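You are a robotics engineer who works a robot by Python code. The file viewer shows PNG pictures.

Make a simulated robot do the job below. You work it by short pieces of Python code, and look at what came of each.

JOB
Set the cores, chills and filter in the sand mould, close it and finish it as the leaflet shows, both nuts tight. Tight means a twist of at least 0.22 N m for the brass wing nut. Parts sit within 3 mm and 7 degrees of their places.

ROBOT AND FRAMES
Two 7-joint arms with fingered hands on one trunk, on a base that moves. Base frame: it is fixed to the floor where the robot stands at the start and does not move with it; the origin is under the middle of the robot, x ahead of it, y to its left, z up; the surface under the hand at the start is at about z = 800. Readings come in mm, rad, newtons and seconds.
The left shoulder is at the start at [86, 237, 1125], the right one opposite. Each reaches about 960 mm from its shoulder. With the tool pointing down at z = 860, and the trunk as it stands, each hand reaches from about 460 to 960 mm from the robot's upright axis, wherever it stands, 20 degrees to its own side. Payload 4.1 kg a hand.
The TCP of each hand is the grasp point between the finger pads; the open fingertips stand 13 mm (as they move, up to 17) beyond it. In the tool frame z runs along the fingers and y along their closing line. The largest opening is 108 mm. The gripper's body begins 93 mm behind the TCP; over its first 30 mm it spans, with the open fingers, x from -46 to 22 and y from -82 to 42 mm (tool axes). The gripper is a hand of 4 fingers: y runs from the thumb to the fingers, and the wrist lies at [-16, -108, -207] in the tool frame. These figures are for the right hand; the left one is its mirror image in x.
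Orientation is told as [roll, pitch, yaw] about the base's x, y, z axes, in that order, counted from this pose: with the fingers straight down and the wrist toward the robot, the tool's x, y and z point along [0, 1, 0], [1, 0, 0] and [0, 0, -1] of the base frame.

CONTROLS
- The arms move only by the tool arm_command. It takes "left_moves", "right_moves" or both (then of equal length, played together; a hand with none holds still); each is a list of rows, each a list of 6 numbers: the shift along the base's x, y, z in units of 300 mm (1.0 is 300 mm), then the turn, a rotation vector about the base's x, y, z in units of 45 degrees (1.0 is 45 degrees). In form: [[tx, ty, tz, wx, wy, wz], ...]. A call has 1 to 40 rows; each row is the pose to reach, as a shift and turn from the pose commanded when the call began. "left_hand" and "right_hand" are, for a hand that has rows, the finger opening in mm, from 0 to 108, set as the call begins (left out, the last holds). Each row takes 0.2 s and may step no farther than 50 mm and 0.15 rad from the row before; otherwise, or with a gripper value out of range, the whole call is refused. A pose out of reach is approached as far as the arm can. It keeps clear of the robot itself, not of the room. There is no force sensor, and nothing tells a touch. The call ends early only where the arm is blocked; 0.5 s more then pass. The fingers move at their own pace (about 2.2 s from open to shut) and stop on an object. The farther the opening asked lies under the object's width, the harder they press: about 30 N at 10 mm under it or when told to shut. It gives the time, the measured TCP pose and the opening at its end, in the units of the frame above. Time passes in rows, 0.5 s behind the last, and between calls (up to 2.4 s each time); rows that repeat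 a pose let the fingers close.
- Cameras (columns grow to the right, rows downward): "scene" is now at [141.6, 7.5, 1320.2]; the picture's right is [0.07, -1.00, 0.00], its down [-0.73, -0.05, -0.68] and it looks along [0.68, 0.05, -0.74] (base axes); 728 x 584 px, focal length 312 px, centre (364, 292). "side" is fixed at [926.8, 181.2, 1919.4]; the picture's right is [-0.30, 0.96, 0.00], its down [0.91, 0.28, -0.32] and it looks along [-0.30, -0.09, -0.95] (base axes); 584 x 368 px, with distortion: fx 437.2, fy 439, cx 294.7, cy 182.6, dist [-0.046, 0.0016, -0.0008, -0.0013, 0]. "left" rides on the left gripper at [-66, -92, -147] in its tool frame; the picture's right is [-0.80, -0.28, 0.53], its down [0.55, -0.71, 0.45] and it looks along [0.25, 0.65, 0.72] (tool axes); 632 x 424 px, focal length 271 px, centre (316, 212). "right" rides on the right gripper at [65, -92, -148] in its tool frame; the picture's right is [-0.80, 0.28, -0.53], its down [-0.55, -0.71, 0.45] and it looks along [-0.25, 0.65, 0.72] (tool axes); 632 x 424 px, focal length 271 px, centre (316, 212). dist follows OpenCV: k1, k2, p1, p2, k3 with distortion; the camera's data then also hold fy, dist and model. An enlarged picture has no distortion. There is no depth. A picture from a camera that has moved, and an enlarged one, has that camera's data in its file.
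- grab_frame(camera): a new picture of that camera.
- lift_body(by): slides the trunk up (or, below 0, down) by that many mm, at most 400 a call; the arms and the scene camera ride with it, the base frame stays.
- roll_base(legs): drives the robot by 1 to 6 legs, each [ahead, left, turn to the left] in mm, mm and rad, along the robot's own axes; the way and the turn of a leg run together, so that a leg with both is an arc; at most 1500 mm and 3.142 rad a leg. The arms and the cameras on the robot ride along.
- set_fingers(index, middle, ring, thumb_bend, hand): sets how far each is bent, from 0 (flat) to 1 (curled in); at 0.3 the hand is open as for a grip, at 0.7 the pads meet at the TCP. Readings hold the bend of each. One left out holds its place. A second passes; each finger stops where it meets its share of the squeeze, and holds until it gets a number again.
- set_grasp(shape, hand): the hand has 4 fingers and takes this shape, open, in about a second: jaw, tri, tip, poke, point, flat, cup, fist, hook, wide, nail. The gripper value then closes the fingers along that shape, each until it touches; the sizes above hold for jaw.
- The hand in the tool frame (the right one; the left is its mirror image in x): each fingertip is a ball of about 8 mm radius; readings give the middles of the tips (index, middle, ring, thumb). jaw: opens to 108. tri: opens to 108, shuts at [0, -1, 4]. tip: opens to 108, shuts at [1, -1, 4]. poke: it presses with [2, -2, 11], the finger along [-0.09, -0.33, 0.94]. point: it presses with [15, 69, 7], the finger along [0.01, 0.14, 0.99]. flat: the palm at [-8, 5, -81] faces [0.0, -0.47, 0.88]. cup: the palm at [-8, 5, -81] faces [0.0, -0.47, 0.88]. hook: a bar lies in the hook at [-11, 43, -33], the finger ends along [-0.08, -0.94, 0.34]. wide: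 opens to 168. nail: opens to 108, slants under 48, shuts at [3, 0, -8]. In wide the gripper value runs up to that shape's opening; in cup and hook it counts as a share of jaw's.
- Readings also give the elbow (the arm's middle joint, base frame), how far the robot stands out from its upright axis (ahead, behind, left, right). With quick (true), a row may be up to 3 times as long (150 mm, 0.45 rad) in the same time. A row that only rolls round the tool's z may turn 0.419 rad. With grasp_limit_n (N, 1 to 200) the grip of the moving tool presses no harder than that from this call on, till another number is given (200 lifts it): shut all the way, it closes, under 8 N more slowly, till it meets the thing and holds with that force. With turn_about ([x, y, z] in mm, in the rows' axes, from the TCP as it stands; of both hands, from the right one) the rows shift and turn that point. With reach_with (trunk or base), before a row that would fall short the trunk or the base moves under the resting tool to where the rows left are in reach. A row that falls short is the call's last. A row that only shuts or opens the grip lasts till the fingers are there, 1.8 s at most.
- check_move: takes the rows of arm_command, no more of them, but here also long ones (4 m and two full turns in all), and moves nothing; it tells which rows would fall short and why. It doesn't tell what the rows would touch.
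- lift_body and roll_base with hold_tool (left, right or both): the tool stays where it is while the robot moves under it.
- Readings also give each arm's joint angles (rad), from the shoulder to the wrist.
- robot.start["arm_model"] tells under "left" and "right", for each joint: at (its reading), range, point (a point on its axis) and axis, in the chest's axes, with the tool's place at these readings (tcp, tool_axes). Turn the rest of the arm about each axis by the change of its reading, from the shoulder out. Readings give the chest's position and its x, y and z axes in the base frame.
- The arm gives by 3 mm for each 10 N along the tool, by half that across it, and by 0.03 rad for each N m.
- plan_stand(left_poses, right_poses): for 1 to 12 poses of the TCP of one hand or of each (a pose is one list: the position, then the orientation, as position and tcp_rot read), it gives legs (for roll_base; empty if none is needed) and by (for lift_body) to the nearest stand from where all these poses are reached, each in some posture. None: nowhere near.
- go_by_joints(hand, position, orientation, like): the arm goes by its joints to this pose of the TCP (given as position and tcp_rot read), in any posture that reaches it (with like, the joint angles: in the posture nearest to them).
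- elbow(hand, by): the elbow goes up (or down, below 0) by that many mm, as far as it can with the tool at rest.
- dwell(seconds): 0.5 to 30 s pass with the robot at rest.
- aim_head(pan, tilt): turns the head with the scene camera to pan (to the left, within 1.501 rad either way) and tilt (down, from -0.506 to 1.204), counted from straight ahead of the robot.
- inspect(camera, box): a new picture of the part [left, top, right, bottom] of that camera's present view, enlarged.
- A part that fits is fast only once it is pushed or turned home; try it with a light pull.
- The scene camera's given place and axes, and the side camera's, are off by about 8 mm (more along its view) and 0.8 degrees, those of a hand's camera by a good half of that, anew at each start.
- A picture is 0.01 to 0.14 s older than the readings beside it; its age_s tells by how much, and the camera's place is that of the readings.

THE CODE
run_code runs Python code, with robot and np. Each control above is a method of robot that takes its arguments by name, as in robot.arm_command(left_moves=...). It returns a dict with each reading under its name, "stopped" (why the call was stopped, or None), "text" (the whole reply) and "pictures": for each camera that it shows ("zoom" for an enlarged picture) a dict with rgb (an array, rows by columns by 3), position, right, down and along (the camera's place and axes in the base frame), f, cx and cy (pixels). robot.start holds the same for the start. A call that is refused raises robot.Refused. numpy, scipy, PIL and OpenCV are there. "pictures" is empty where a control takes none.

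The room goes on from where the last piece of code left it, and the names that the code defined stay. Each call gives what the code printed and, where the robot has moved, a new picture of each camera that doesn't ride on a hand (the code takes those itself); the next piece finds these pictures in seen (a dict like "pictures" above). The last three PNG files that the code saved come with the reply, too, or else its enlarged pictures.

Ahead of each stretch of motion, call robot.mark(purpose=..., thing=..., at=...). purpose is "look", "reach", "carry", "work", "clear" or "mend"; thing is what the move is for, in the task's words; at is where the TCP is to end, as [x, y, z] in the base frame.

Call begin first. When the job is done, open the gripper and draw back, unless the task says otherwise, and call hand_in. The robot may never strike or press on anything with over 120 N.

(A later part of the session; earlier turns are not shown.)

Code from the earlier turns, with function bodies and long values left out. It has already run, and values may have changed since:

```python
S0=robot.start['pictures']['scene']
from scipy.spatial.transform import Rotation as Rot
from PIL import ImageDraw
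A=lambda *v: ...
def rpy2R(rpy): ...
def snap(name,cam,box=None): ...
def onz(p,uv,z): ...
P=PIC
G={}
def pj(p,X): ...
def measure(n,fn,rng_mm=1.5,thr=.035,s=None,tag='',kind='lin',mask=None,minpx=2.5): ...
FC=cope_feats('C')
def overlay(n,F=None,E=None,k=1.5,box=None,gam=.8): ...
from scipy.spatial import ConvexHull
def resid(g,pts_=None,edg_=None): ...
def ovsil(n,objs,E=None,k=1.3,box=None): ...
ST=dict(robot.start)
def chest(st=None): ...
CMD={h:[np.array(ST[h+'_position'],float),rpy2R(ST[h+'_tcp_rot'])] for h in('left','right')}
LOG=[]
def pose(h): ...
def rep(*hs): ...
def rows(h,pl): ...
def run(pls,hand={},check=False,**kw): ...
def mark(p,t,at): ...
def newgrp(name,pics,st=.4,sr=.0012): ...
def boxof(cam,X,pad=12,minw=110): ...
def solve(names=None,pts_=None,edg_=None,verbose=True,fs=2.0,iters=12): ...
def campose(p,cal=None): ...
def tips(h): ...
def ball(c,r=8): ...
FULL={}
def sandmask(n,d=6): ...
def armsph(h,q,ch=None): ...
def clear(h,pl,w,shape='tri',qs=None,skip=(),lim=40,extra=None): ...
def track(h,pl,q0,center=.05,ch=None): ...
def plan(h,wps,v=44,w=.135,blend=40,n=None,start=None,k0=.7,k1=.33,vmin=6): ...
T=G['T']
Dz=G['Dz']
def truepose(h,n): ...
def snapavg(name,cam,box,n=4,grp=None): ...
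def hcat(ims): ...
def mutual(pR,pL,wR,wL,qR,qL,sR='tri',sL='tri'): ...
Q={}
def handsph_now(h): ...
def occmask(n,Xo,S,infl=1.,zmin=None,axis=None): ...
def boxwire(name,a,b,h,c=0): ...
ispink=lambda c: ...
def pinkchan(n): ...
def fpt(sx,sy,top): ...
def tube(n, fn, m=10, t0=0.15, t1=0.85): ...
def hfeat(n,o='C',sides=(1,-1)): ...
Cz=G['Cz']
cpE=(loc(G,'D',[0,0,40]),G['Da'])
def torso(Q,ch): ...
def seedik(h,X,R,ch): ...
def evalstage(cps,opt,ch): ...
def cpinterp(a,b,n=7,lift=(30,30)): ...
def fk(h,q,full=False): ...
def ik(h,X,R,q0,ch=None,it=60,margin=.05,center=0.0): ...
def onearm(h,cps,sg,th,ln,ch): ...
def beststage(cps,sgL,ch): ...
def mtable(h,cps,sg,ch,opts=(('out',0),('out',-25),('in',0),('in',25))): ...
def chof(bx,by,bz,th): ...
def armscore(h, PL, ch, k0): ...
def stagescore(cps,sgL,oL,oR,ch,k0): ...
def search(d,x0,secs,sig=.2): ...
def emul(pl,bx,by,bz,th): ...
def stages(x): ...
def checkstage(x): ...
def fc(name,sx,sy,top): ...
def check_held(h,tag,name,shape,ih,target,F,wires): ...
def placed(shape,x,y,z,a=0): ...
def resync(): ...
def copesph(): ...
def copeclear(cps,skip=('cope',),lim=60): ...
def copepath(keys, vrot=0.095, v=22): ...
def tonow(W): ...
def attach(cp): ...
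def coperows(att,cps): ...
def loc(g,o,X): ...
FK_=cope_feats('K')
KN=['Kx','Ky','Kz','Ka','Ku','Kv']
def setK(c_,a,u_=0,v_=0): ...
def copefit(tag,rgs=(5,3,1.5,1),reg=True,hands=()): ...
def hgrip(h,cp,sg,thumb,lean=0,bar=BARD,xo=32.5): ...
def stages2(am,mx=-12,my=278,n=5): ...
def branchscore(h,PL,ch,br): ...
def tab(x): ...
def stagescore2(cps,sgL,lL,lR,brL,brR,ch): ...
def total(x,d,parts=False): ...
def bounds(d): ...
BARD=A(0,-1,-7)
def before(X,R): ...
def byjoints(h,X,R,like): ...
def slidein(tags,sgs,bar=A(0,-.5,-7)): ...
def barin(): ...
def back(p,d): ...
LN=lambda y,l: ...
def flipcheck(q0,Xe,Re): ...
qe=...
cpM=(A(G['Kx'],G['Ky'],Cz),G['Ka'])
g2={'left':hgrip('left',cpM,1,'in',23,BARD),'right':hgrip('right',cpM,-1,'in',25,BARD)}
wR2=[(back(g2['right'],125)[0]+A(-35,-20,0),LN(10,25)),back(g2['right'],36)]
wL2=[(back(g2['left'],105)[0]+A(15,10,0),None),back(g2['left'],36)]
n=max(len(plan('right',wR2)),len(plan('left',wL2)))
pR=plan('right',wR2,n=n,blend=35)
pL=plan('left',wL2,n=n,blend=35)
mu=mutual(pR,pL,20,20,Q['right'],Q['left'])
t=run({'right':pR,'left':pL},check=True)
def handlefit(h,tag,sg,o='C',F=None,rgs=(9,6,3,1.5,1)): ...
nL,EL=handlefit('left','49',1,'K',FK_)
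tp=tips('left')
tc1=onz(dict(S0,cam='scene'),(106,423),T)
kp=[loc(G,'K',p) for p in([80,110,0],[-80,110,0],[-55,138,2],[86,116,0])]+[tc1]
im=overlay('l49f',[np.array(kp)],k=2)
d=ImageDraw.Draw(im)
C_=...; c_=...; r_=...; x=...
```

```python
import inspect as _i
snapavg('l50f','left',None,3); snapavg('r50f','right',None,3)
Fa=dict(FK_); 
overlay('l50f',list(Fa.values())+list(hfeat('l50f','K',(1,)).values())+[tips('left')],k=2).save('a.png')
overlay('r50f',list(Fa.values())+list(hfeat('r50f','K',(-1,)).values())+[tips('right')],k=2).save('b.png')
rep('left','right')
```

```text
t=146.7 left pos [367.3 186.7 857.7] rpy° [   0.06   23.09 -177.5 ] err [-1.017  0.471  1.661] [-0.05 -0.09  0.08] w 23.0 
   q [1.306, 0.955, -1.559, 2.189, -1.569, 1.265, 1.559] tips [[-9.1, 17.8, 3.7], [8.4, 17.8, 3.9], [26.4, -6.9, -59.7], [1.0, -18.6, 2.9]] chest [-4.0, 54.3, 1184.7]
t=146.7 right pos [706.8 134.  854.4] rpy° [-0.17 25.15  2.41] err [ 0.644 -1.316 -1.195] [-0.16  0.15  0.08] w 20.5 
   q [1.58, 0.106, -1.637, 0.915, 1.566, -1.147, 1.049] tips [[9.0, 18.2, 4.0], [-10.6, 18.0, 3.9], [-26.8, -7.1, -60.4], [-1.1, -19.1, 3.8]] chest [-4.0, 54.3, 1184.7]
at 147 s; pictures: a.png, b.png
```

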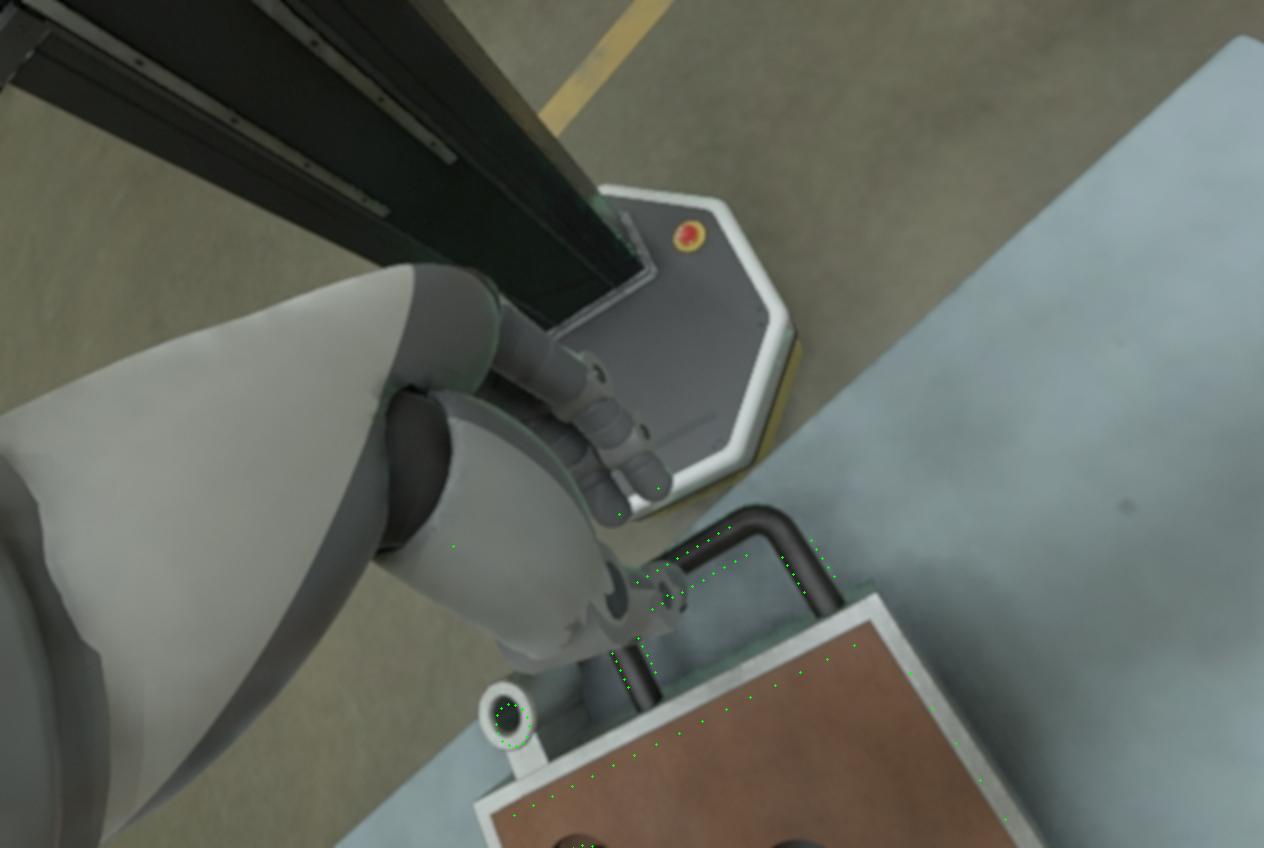

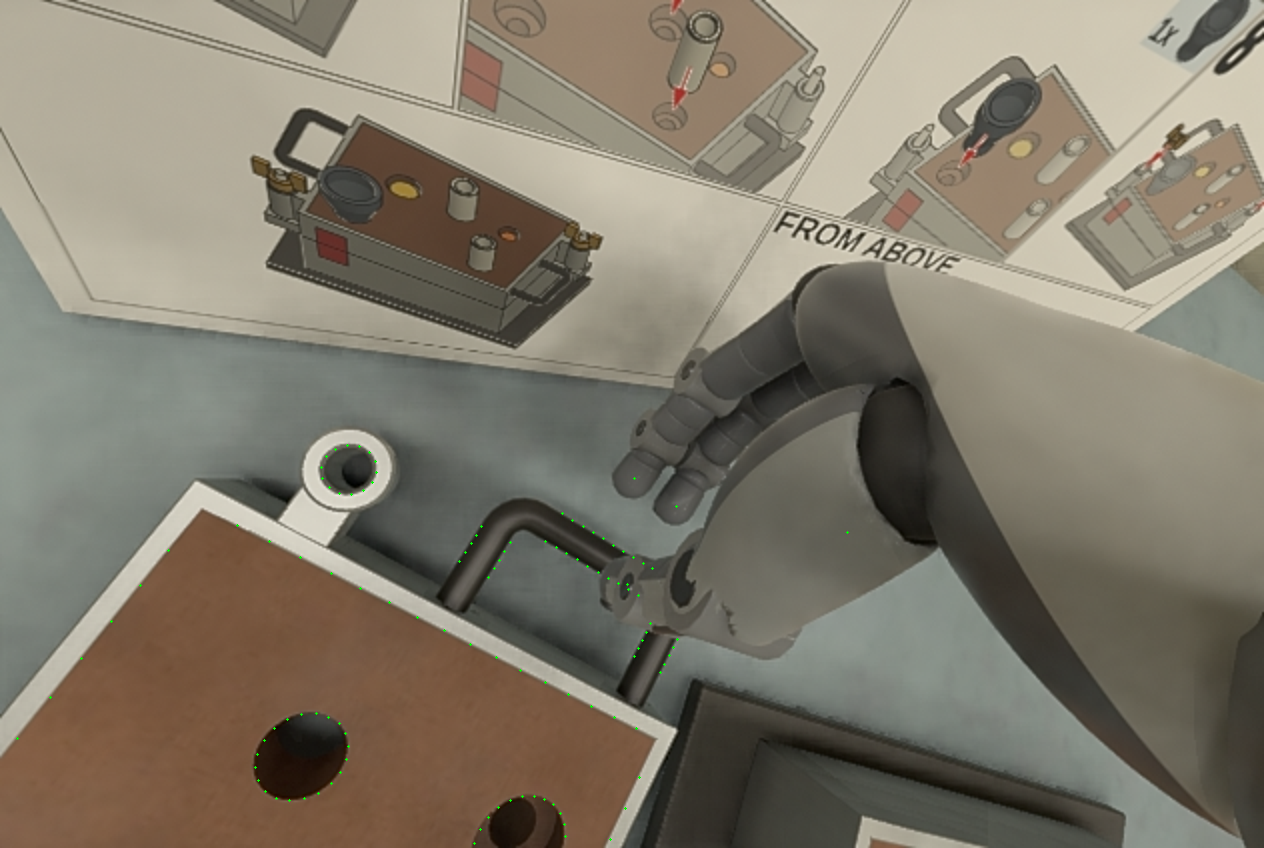

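```python
n='l50f'; newgrp('gl50',[n],4.,.006)
pts=[(n,A(870,624)/2,lambda g:loc(g,'K',[80,110,0]),.8),(n,A(876,594)/2,lambda g:loc(g,'K',[86,116,0]),.8),(n,A(506,714)/2,lambda g:loc(g,'K',[-55,138,2]),.8),(n,A(491,813)/2,lambda g:loc(g,'K',[-80,110,0]),.8),(n,A(474,805)/2,lambda g:loc(g,'K',[-86,116,0]),.8)]
nm=[f'gl50:{i}' for i in range(6)]
solve(nm,pts,[]); print([round(G[k],4) for k in nm]); print(resid(G,pts,[]))
W=loc(G,'K',[[x,y,z] for x in(-85,90) for y in(60,160) for z in(-18,0)]); snapavg('l50','left',boxof('left',W,15,100),3,'gl50')
S=handsph_now('left'); Xo=loc(G,'K',[32,140,-12])
for rg in (2.5,1.5,1):
    E=[e for m in('l50',) for t,f in hfeat(m,'K',(1,)).items() for e in [measure(m,f,rng_mm=rg,tag=t,mask=occmask(m,Xo+A(0,0,-30),S))] if e]
    E+=[e for m in('l50','l50f') for t,f in FK_.items() for e in [measure(m,f,rng_mm=rg,tag=t,mask=(lambda u,m1=sandmask(m),m2=occmask(m,Xo+A(0,0,-30),S),t=t:(t[:3]=='lug' or m1(u)) and m2(u)))] if e]
    sd=solve(nm,[],E)
print([round(G[k],4) for k in nm],sd)
X,R=truepose('left','l50'); print('true-read',X-pose('left')[0],np.degrees(Rot.from_matrix(R@pose('left')[1].T).as_rotvec()).round(2),'bar',R.T@(loc(G,'K',[32.5,155,-12])-X))
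overlay('l50',list(FK_.values())+list(hfeat('l50','K',(1,)).values())+[tips('left')],E,k=1.6).save('a.png')
overlay('l50f',list(FK_.values())+list(hfeat('l50f','K',(1,)).values()),E,k=2).save('b.png')
```

```text
it 2 n 10 rms 0.7 med 0.61
[2.5352, 1.7028, -2.6554, -0.002, 0.0002, -0.0008]
[ 0.123 -1.074 -0.     0.701  0.558  1.069 -0.22   0.513 -0.369 -1.086]
it 2 n 67 rms 0.24 med 0.16
it 1 n 77 rms 0.3 med 0.19
it 0 n 77 rms 0.29 med 0.18
[1.9963, 3.6954, -2.3207, 0.0037, 0.0046, -0.0022] {'gl50:0': np.float64(1.0460503065474782), 'gl50:1': np.float64(0.7329272350973245), 'gl50:2': np.float64(0.4794998957764314), 'gl50:3': np.float64(0.0036958031858023055), 'gl50:4': np.float64(0.0046954833752499816), 'gl50:5': np.float64(0.002130822978366491)}
true-read [4.487 1.405 0.511] [0.35 0.07 0.  ] bar [ 1.892  3.128 29.602]
at 147 s; pictures: a.png, b.png
```

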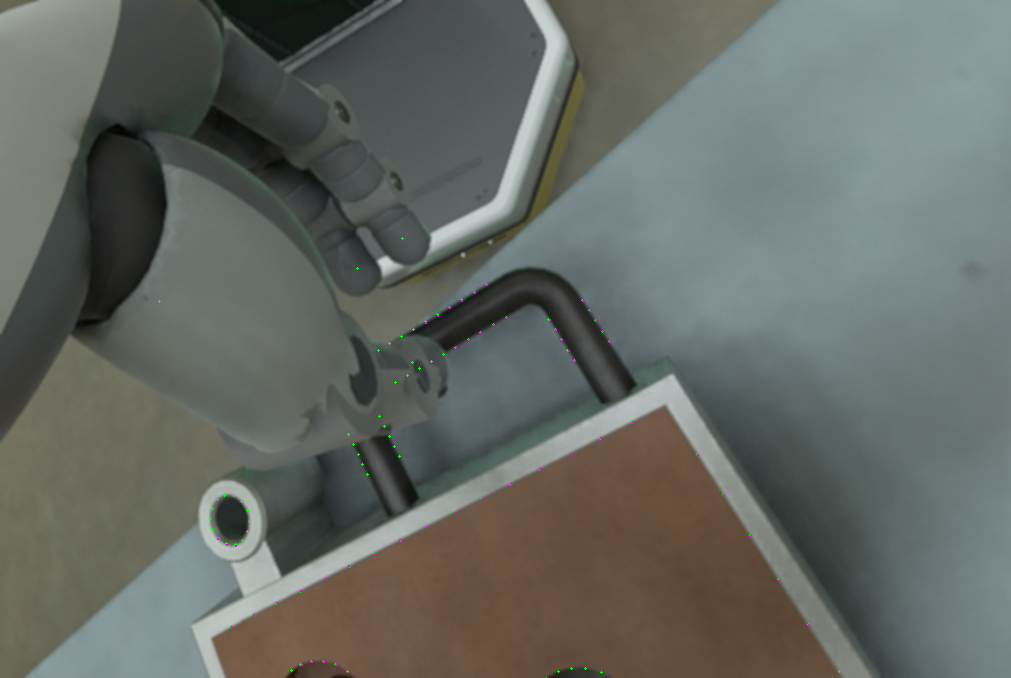

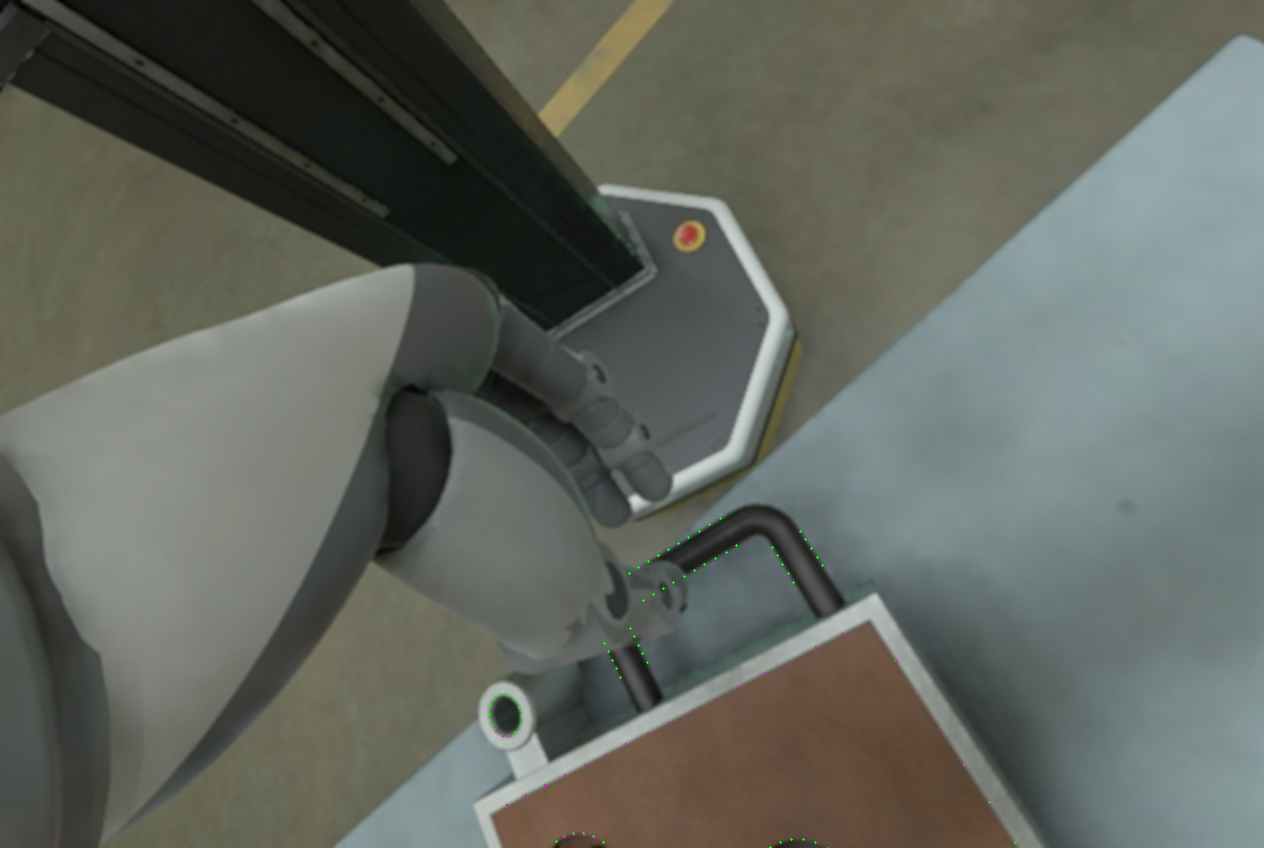

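```python
SG={'right':-1,'left':1}
mark('reach','cope (upper mould half) by its handles',g2['right'][0] if isinstance(g2,dict) else CMD['right'][0])
slidein({'right':'r48','left':'l50'},SG)
for h,tag in(('right','r51'),('left','l51')):
    snapavg(tag,h,boxof(h,loc(G,'K',[[SG[h]*x,SG[h]*y,z] for x in(-30,95) for y in(100,170) for z in(-25,10)]),15,100),2)
hcat([overlay('r51',list(FK_.values())+list(hfeat('r51','K',(-1,)).values()),k=1.2),overlay('l51',list(FK_.values())+list(hfeat('l51','K',(1,)).values()),k=1.2)]).save('a.png')
```

```text
t=148.2 left pos [379.8 183.8 822.8] rpy° [   0.06   23.09 -177.5 ] err [ 0.438 -1.198  1.875] [-0.05 -0.09  0.08] w 23.0 
   q [1.269, 0.923, -1.604, 2.114, -1.614, 1.225, 1.513] tips [[-9.1, 17.8, 3.7], [8.4, 17.8, 3.9], [26.4, -6.9, -59.7], [1.0, -18.6, 2.9]] chest [-4.0, 54.2, 1184.2]
t=148.2 right pos [691.1 132.9 824.6] rpy° [-0.17 25.15  2.41] err [ 1.234 -3.508  0.593] [-0.16  0.15  0.08] w 20.5 
   q [1.539, 0.124, -1.663, 0.993, 1.513, -1.108, 1.122] tips [[9.0, 18.2, 4.0], [-10.6, 18.0, 3.9], [-26.8, -7.1, -60.4], [-1.1, -19.1, 3.8]] chest [-4.0, 54.2, 1184.2]
at 148 s; pictures: scene, side, a.png
```

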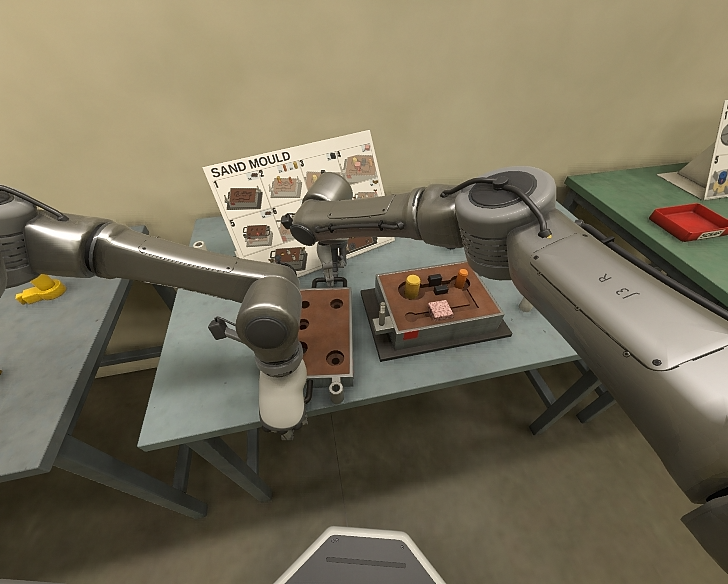

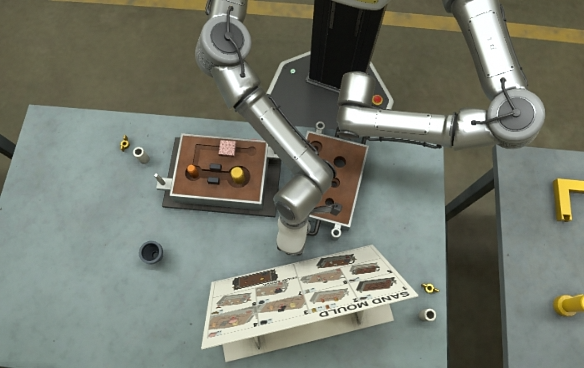

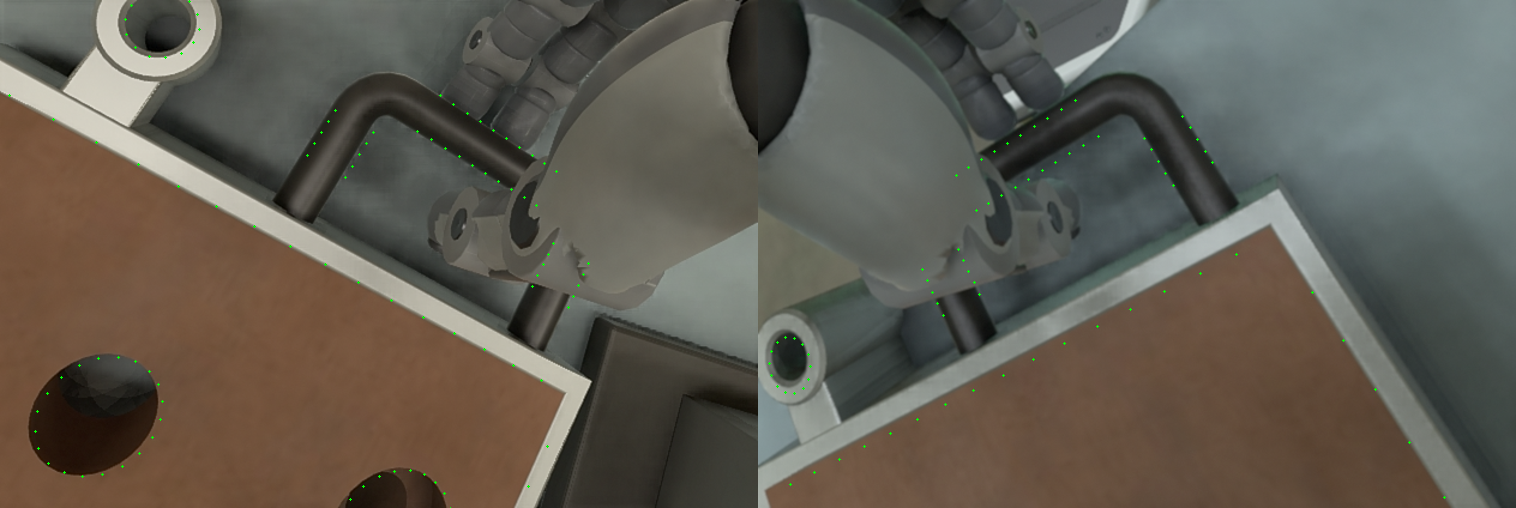

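```python
def hfit2(h,tag,sg,init=None,rgs=(3,2,1.2,1),st=4.,sr=.005,pr=True):
    n=h[0]+tag; snapavg(n+'f',h,None,2); W=loc(G,'K',[[sg*x,sg*y,z] for x in(-75,95) for y in(90,170) for z in(-25,5)]); snapavg(n,h,boxof(h,W,10,100),2)
    newgrp('g'+n,[n,n+'f'],st,sr); nm=[f'g{n}:{i}' for i in range(6)]
    if init:
        for i in range(6): G[nm[i]]=G[f'{init}:{i}']
    S=handsph_now(h); Xo=loc(G,'K',[sg*32,sg*140,-12])
    for rg in rgs:
        E=[e for t,f in hfeat(n,'K',(sg,)).items() for e in [measure(n,f,rng_mm=rg,tag=t,mask=occmask(n,Xo+A(0,0,-30),S))] if e]
        E+=[e for m in(n,n+'f') for t,f in FK_.items() for e in [measure(m,f,rng_mm=rg,tag=t,mask=(lambda u,m1=sandmask(m),m2=occmask(m,Xo+A(0,0,-30),S),t=t:(t[:3]=='lug' or m1(u)) and m2(u)))] if e]
        solve(nm,[],E,verbose=False)
    X,R=truepose(h,n); r=resid(G,[],E)
    if pr: print(h,len(r),np.median(abs(r)).round(2),'true-read',X-pose(h)[0],np.degrees(Rot.from_matrix(R@pose(h)[1].T).as_rotvec()).round(2),'true-cmd',X-CMD[h][0],'bar in tool',R.T@(loc(G,'K',[sg*32.5,sg*155,-12])-X))
    return n,E
nr,Er=hfit2('right','52',-1,'gr48'); nl,El=hfit2('left','52',1,'gl50')
hcat([overlay(nr,list(FK_.values())+list(hfeat(nr,'K',(-1,)).values()),Er,k=1.2),overlay(nl,list(FK_.values())+list(hfeat(nl,'K',(1,)).values()),El,k=1.2)]).save('a.png')
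```

```text
right 140 0.27 true-read [ 0.177 -1.097  0.283] [-0.04 -0.25  0.  ] true-cmd [ 1.411 -4.606  0.876] bar in tool [ 2.868 -0.365 -5.192]
left 66 0.2 true-read [ 2.275 -0.14  -0.59 ] [ 0.21  0.06 -0.  ] true-cmd [ 2.713 -1.338  1.285] bar in tool [-3.165 -1.669 -7.457]
at 148 s; pictures: a.png
```

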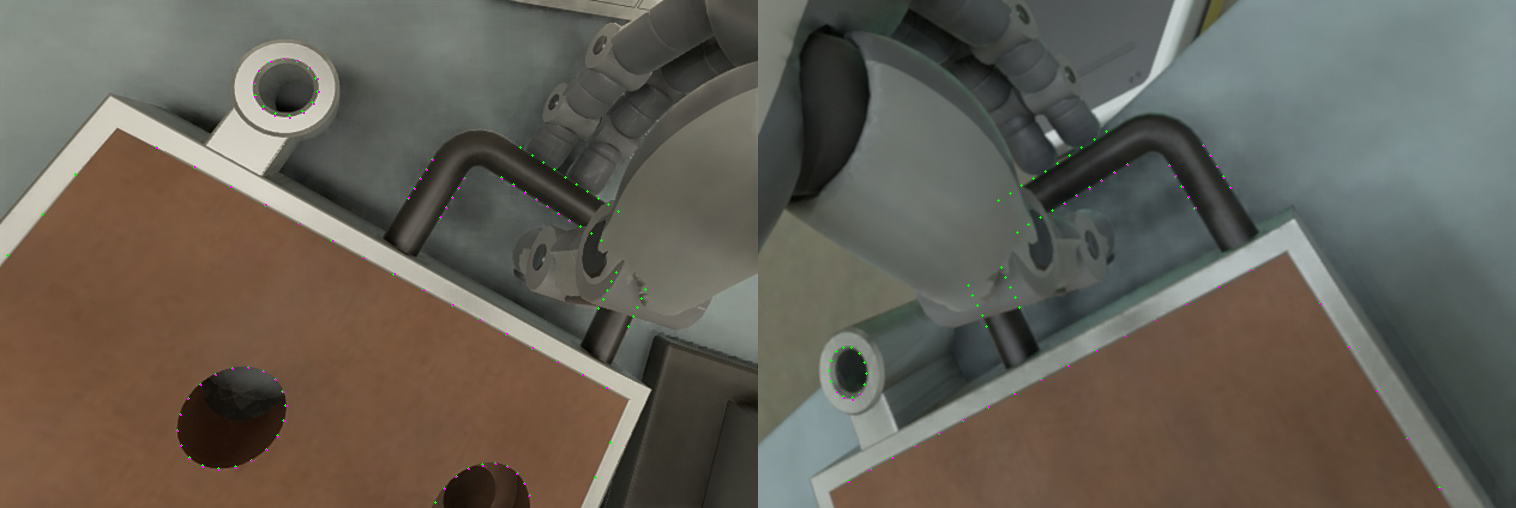

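```python
X,R=CMD['right']
run({'right':[(X+R@A(0,0,1.5),R)],'left':[tuple(CMD['left'])]},{'right':1,'left':1})
run({'right':[tuple(CMD['right'])]*2,'left':[tuple(CMD['left'])]*2})
rep('left','right'); barin()
print(cpE,cpM,Dz,Cz)
```

```text
t=149.8 left pos [382.1 185.5 819.5] rpy° [  -0.11   23.32 -177.39] err [ 2.738  0.502 -1.425] [ 0.12 -0.31  0.26] w 1.9 
   q [1.267, 0.923, -1.604, 2.107, -1.618, 1.223, 1.508] tips [[-8.1, 3.2, 2.9], [8.2, 3.2, 1.7], [27.1, -6.4, -65.6], [-1.3, -9.4, 2.5]] chest [-0.6, 55.0, 1184.0]
t=149.8 right pos [686.8 133.  818.3] rpy° [-0.11 25.44  2.35] err [-2.433 -3.382 -4.347] [-0.12  0.43  0.  ] w 0.1 
   q [1.534, 0.127, -1.669, 1.011, 1.506, -1.103, 1.136] tips [[8.4, 5.4, 2.3], [-10.7, 1.9, 2.2], [-27.2, -7.0, -64.7], [1.9, -5.3, 2.3]] chest [-0.6, 55.0, 1184.0]
right bar in tool [  1.484   0.752 -13.024]  left bar in tool [-1.33  -2.689 -9.984]  
(array([ 607.449, -108.513,  913.69 ]), 0.2168076306535529) (array([536.782, 160.753, 841.735]), 1.6126390577572014) 873.6896073213732 841.7349581300952
at 150 s; pictures: scene, side
```

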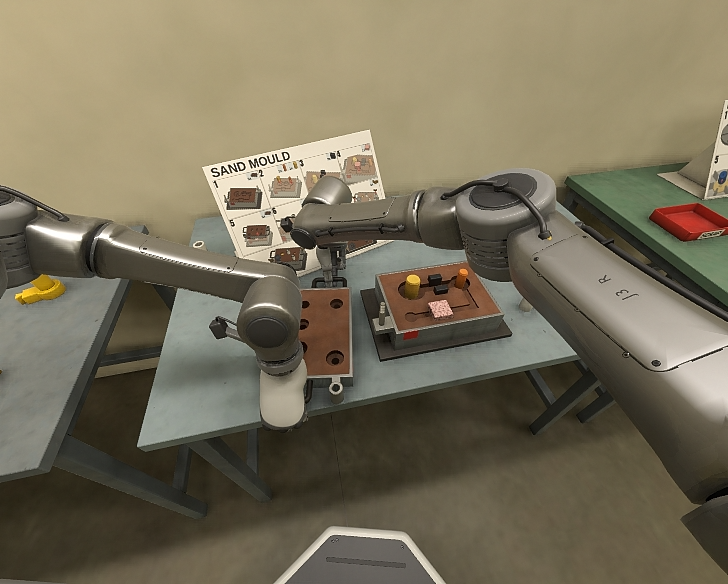

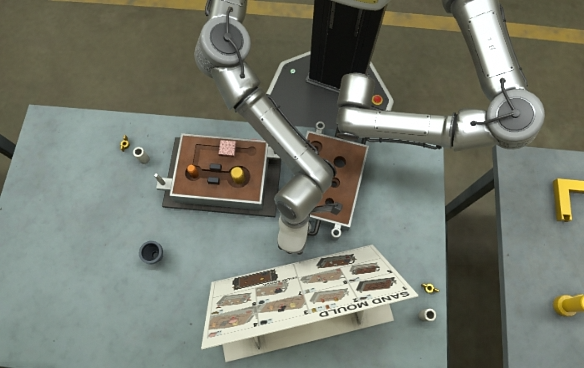

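```python
for h,tag in(('right','r53'),('left','l53')):
    snapavg(tag,h,boxof(h,loc(G,'K',[[SG[h]*x,SG[h]*y,z] for x in(-10,80) for y in(125,175) for z in(-30,10)]),15,100),2)
hcat([overlay('r53',None,k=1.1,gam=.6),overlay('l53',None,k=1.1,gam=.6)]).save('a.png')
cp0=(A(G['Kx'],G['Ky'],G['Kz']),G['Ka']); ATT=attach(cp0)
def evalpath(keys,vrot=.04,v=9,sag=0):
    cps=copepath(keys,vrot=vrot,v=v); pl=coperows(ATT,cps); out={}
    print('rows',len(cps),'cope',copeclear([(c_-A(0,0,sag),a) for c_,a in cps],skip=('cope','hand+','hand-')))
    qq={}
    for h in pl:
        qs,es=track(h,pl[h],ST[h+'_joint angles']); qq[h]=qs
        print(h,'err',es.max(0),'qend',qs[-1].round(2),clear(h,[(X-A(0,0,sag),R) for X,R in pl[h]],1,qs=qs,skip=('cope','hand+','hand-')))
    print('mutual',mutual(pl['right'],pl['left'],1,1,qq['right'],qq['left']).min())
    return cps,pl
a0=cp0[1]; aE=cpE[1]; z0=cp0[0][2]
keys=[(*cp0[0][:2],z0+16,a0),(532,190,z0+24,a0-.45),(528,228,z0+26,a0-.95),(528,245,z0+28,aE)]
cps,pl=evalpath(keys,sag=6)
```

```text
rows 36 cope {'table': (10.5, 0), 'leaf': (32.3, 0), 'drag': (38.4, 12), 'pinL': (47.7, 28)}
left err 0.0006966440372671458 qend [ 1.27  1.39 -1.61  1.8  -1.69  1.32 -0.58] {'table': (14.7, 0, 0)}
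right err 1.2264390447778728 qend [ 1.2   0.35 -1.25  1.84  1.2  -1.85  2.95] {'table': (16.2, 0, 0), 'drag': (14.5, 15, 15), 'pinL': (-7.2, 33, 14)}
mutual 54.0
at 150 s; pictures: a.png
```

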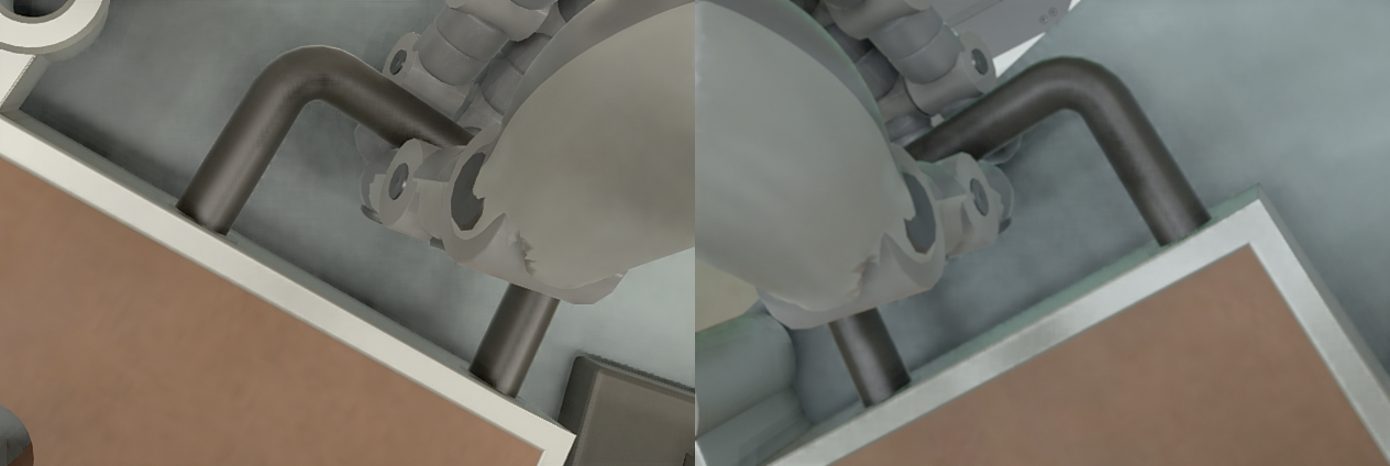

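```python
rd=np.radians
k1=[(*cp0[0][:2],z0+16,a0),(533,185,z0+24,rd(68)),(530,208,z0+30,rd(42))]
cps,pl=evalpath(k1,sag=6)
ZH=Dz+61+40+26
k2=[k1[-1],(532,207,z0+90,rd(39)),(540,190,ZH-4,rd(34)),(570,70,ZH+3,rd(22)),(*cpE[0][:2],ZH,aE)]
_q={h:ST[h+'_joint angles'] for h in ('left','right')}
cps=copepath(k1,vrot=.04,v=9)+copepath(k2,vrot=.03,v=16); pl=coperows(ATT,cps)
print(len(cps),copeclear([(c_-A(0,0,7),a) for c_,a in cps[20:]],skip=('cope','hand+','hand-')))
qq={}
for h in pl:
    qs,es=track(h,pl[h],ST[h+'_joint angles']); qq[h]=qs
    print(h,'err',es.max(0),'min',qs.min(0).round(2),'max',qs.max(0).round(2),'end',qs[-1].round(2),clear(h,[(X-A(0,0,7),R) for X,R in pl[h]],1,qs=qs,skip=('cope','hand+','hand-')))
print(mutual(pl['right'],pl['left'],1,1,qq['right'],qq['left']))
print({h:[j['range'] for j in robot.start['arm_model'][h]['joints']] if 'joints' in robot.start['arm_model'][h] else robot.start['arm_model'][h].keys() for h in ('left','right')})
idx=list(range(2,len(cps),3))+[len(cps)-1]
print(robot.check_move(left_moves=rows('left',[pl['left'][i] for i in idx]),right_moves=rows('right',[pl['right'][i] for i in idx]))['text'][:900])
```

```text
rows 23 cope {'table': (10.4, 0), 'leaf': (32.2, 0), 'drag': (31.6, 16), 'pinL': (53.7, 22)}
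left err 0.0006757595543097085 qend [ 1.29  1.35 -1.64  2.05 -1.63  1.35  0.18] {'table': (14.6, 0, 0)}
right err 0.0019041930949916584 qend [ 1.52  0.42 -1.61  1.63  1.37 -1.37  2.32] {'table': (16.1, 0, 0), 'drag': (2.3, 20, 15), 'yellow': (39.2, 22, 14)}
mutual 54.0
54 {'table': (22.0, 0), 'drag': (33.2, 0), 'pinL': (19.0, 33), 'pinR': (19.0, 33), 'orange': (46.0, 33), 'yellow': (46.0, 33)}
left err 0.004496679705855747 min [ 1.28  0.62 -1.75  1.37 -1.63  1.24 -0.28] max [ 1.8   1.44 -1.6   2.16 -1.25  1.52  1.46] end [ 1.8   0.62 -1.75  1.37 -1.25  1.48 -0.28] {'table': (13.6, 0, 0)}
right err 0.011068753204227254 min [ 1.52  0.15 -1.72  1.04  1.37 -1.45  1.18] max [ 1.76  1.18 -1.56  1.95  1.65 -1.13  2.51] end [ 1.67  1.18 -1.72  1.9   1.61 -1.37  2.33] {'table': (15.1, 0, 0), 'drag': (2.2, 20, 15), 'yellow': (39.1, 22, 14)}
[ 54.  56.  58.  61.  65.  70.  75.  81.  88.  94. 101. 109. 116. 124. 128. 131. 134. 137. 140. 144. 147. 150. 153. 153. 154. 155. 156. 157. 158. 159. 159.
 161. 162. 164. 165. 165. 166. 166. 166. 166. 166. 165. 165. 164. 163. 162. 161. 160. 159. 157. 156. 155. 154. 153.]
{'left': dict_keys(['at', 'range', 'point', 'axis', 'slides', 'tcp', 'tool_axes']), 'right': dict_keys(['at', 'range', 'point', 'axis', 'slides', 'tcp', 'tool_axes'])}
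every row is in reach
left fingertips at the last pose, as now bent (base frame): [[611.0, 55.0, 976.0], [595.0, 51.0, 977.0], [573.0, 63.0, 1042.0], [607.0, 42.0, 982.0]]
right fingertips at the last pose, as now bent (base frame): [[620.0, -266.0, 976.0], [602.0, -268.0, 979.0], [589.0, -291.0, 1042.0], [612.0, -259.0, 982.0]]
at 150 s; pictures: scene, side
```

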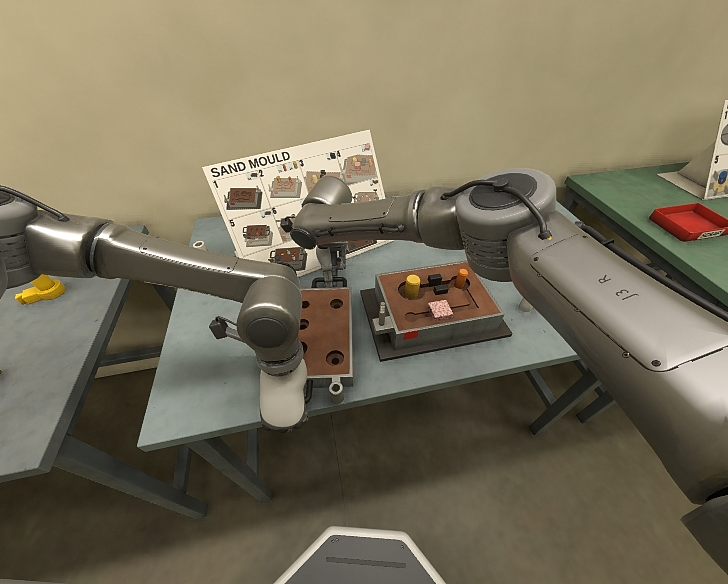

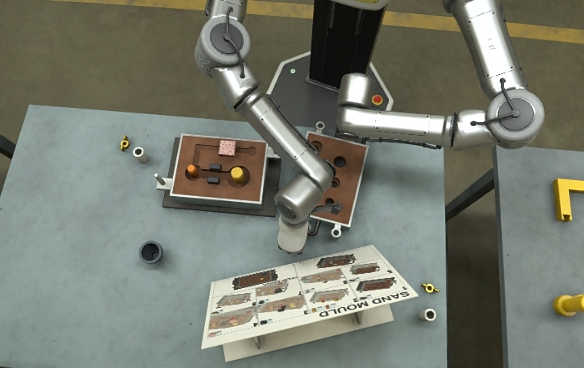

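```python
k1=[(*cp0[0][:2],z0+16,a0),(531,198,z0+25,rd(68)),(526,232,z0+34,rd(42))]
cps,pl=evalpath(k1,sag=6)
mark('carry','cope (upper mould half) onto the pins of the drag',coperows(ATT,[cpE])['right'][0][0])
up=[(cp0[0]+A(0,0,z),a0) for z in (2,5,9,13,16)]
run(coperows(ATT,up)); rep('left','right')
G['Kz']+=10
pics,E=copefit('54',rgs=(6,4,2,1.2),reg=False); barin()
for h,tag in(('right','r54'),('left','l54')):
    snapavg(tag,h,boxof(h,loc(G,'K',[[SG[h]*x,SG[h]*y,z] for x in(-10,80) for y in(125,175) for z in(-30,10)]),15,100),2)
hcat([overlay('r54',None,k=1.1,gam=.6),overlay('l54',None,k=1.1,gam=.6)]).save('a.png')
hcat([overlay(n,FK_,E,k=1) for n in pics]).save('b.png')
```

```text
rows 23 cope {'table': (10.4, 0), 'leaf': (31.7, 1), 'drag': (48.8, 12)}
left err 0.0007466650285932191 qend [ 1.27  1.41 -1.63  2.05 -1.63  1.34  0.12] {'table': (14.6, 0, 0)}
right err 0.0018482816486741366 qend [ 1.54  0.37 -1.61  1.6   1.39 -1.38  2.34] {'table': (16.1, 0, 0), 'drag': (24.0, 17, 15)}
mutual 54.0
t=151.3 left pos [384.5 186.7 832.3] rpy° [  -0.11   23.15 -177.56] err [ 5.138  1.702 -4.625] [ 0.11 -0.14  0.09] w 0.0 
   q [1.285, 0.935, -1.588, 2.124, -1.593, 1.239, 1.511] tips [[-8.4, 0.8, 2.2], [10.3, -2.2, 0.3], [27.0, -5.0, -71.8], [-1.7, -5.2, 1.0]] chest [-0.5, 54.8, 1184.3]
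t=151.3 right pos [685.7 136.5 830.7] rpy° [-0.17 25.78  2.64] err [-3.533  0.118 -7.947] [-0.19  0.78  0.31] w 0.1 
   q [1.553, 0.143, -1.655, 1.045, 1.51, -1.124, 1.15] tips [[8.2, 5.1, 3.8], [-9.7, -3.0, -0.6], [-26.9, -3.6, -70.9], [3.3, 0.3, 0.6]] chest [-0.5, 54.8, 1184.3]
cope n [102, 109] med 0.28 pos [537.628 163.557 854.928] yaw 93.1 tilt [-3.54  0.78] sd [0.07, 0.0452, 0.1464, 0.0005, 0.0033, 0.0009]
right bar in tool [  1.792   2.501 -14.101]  left bar in tool [ -0.39   -1.18  -11.784]
at 151 s; pictures: scene, side, a.png, b.png
```

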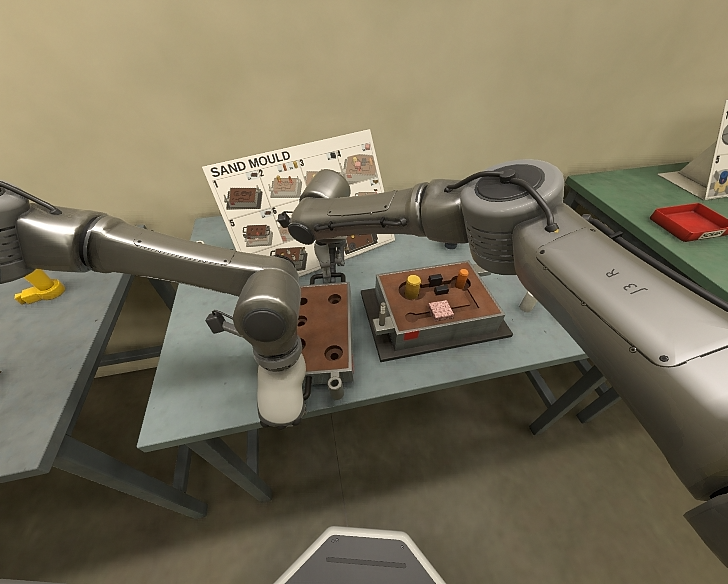

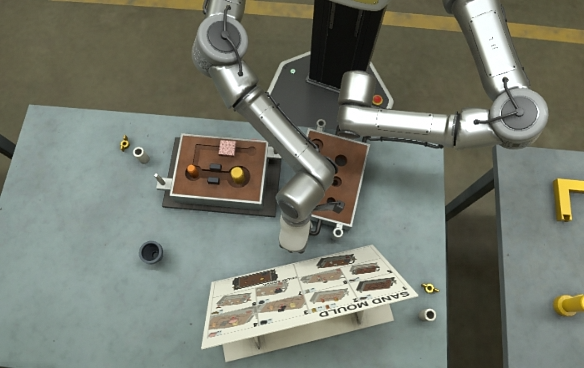

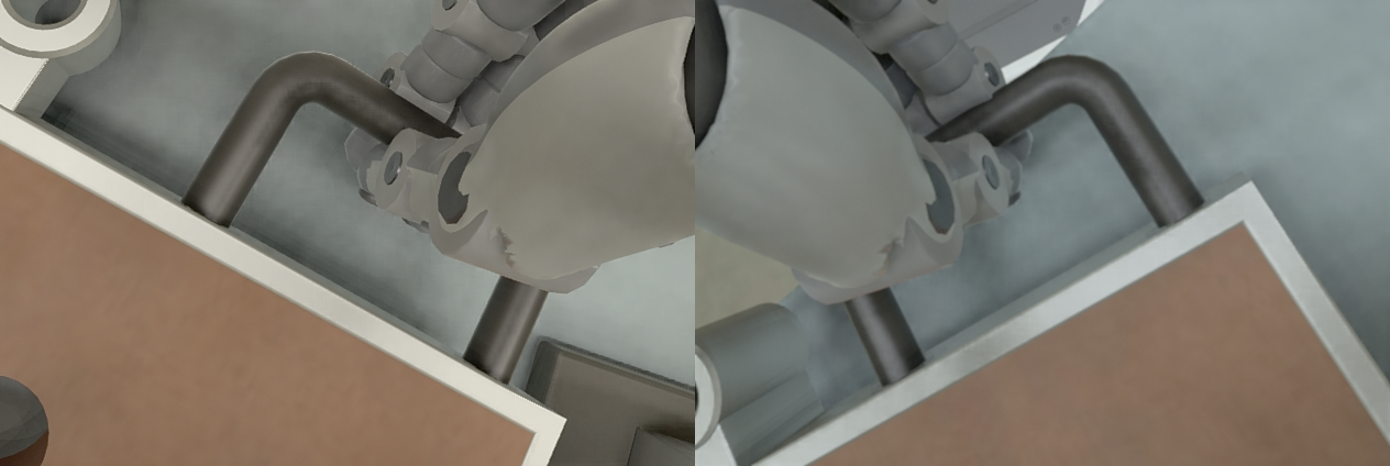

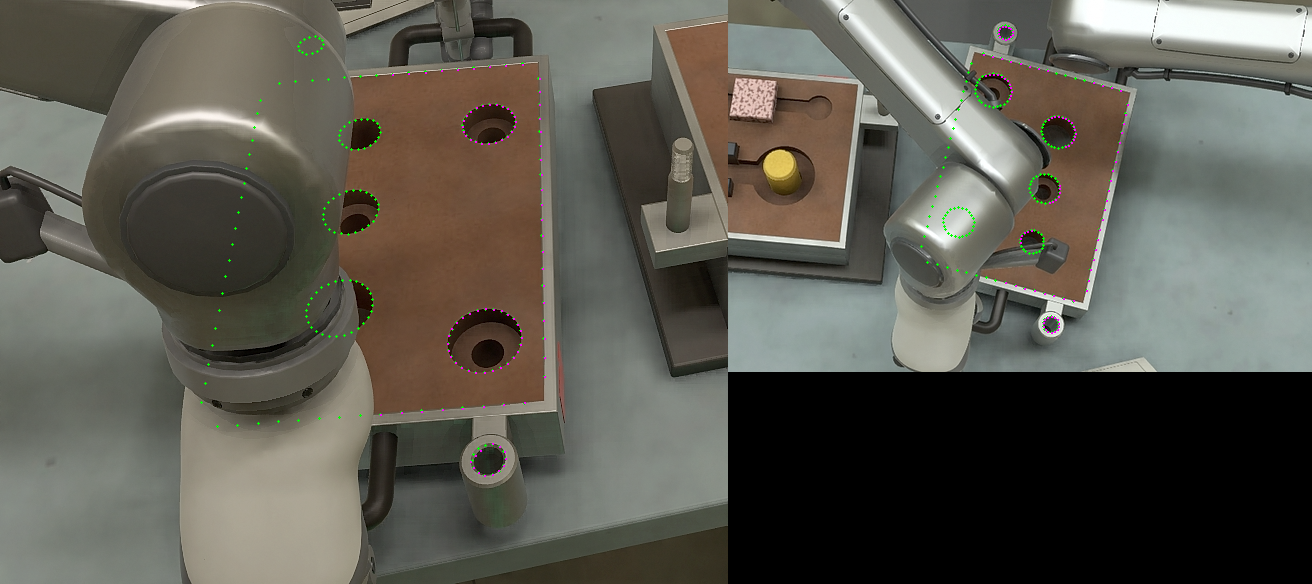

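```python
C=loc(G,'K',[[x,y,-40] for x in(-86,86) for y in(-116,116)]); print(C, C[:,2]-T)
def copefit2(tag,rgs=(4,2.5,1.5,1),hands=('right','left'),st=2.5,sr=.004,init=None,fixed=True,pr=True,extraE=[],reg=False):
    W=loc(G,'K',[[x,y,z] for x in(-90,90) for y in(-160,160) for z in(-40,0)]); pics=[]; nm=list(KN)
    if fixed:
        for cam,pre in(('scene','s'),('side','d')):
            n=pre+tag; FULL[cam]=snap(n+'f',cam); snapavg(n,cam,boxof(cam,W,3,100),2); pics.append(n)
    for h in hands:
        sg=SG[h]; n=h[0]+tag; FULL[h]=snapavg(n+'f',h,None,2); Wh=loc(G,'K',[[sg*x,sg*y,z] for x in(-75,95) for y in(90,170) for z in(-25,5)]); snapavg(n,h,boxof(h,Wh,10,100),2)
        newgrp('g'+n,[n,n+'f'],st,sr); nm+=[f'g{n}:{i}' for i in range(6)]; pics+=[n,n+'f']
        if init:
            for i in range(6): G[f'g{n}:{i}']=G[f'g{h[0]}{init}:{i}']
    S=np.vstack([handsph_now(h) for h in('left','right')]+[armsph(h,A(*ST[h+'_joint angles'])) for h in('left','right')])
    for rg in rgs:
        Xo=loc(G,'K',[0,0,-30]); E=[]
        for n in pics:
            cam=P[n]['cam']; Sx=S if cam in('scene','side') else handsph_now(cam)
            E+=[e for t,f in FK_.items() for e in [measure(n,f,rng_mm=rg,tag=t,mask=(lambda u,m1=sandmask(n),m2=occmask(n,Xo,Sx),t=t:(t[:3]=='lug' or m1(u)) and m2(u)))] if e]
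            if cam in SG and n[-1]!='f': E+=[e for t,f in hfeat(n,'K',(SG[cam],)).items() for e in [measure(n,f,rng_mm=rg,tag=t,mask=occmask(n,Xo,Sx))] if e]
        sd=solve(nm,[],E+extraE,verbose=False)
    r=resid(G,[],E)
    if pr:
        print('cope n',[sum(len(e['uv']) for e in E if e['pic']==n) for n in pics],'med',np.median(abs(r)).round(2),'pos',A(G['Kx'],G['Ky'],G['Kz']),'yaw',np.degrees(G['Ka']).round(2),'tilt',np.degrees([G['Ku'],G['Kv']]).round(2),'sd',[round(float(sd[k]),4) for k in KN])
        for h in hands:
            X,R=truepose(h,h[0]+tag); print(' ',h,'true-read',X-pose(h)[0],np.degrees(Rot.from_matrix(R@pose(h)[1].T).as_rotvec()).round(2),'true-cmd',X-CMD[h][0],'bar',R.T@(loc(G,'K',[SG[h]*32.5,SG[h]*155,-12])-X))
    return pics,E
pics,E=copefit2('55',init='52')
hcat([overlay(n,FK_,E,k=1.2) for n in ('r55f','l55f')]).save('a.png')
```

```text
[[657.582  81.582 818.278]
 [425.947  69.17  822.21 ]
 [648.218 253.007 807.806]
 [416.584 240.595 811.738]] [16.213 20.144  5.741  9.673]
cope n [102, 109, 72, 63, 37, 27] med 0.27 pos [537.608 163.566 854.887] yaw 93.1 tilt [-3.64  0.78] sd [0.067, 0.0453, 0.1331, 0.0005, 0.0027, 0.0009]
  right true-read [-0.397 -1.004  1.101] [ 0.02 -0.05 -0.02] true-cmd [-3.93  -0.886 -6.846] bar [  2.785   3.375 -13.286]
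  left true-read [ 2.642 -0.843 -1.073] [ 0.05 -0.07 -0.03] true-cmd [ 7.779  0.859 -5.698] bar [ -1.335   0.828 -13.734]
at 151 s; pictures: a.png
```

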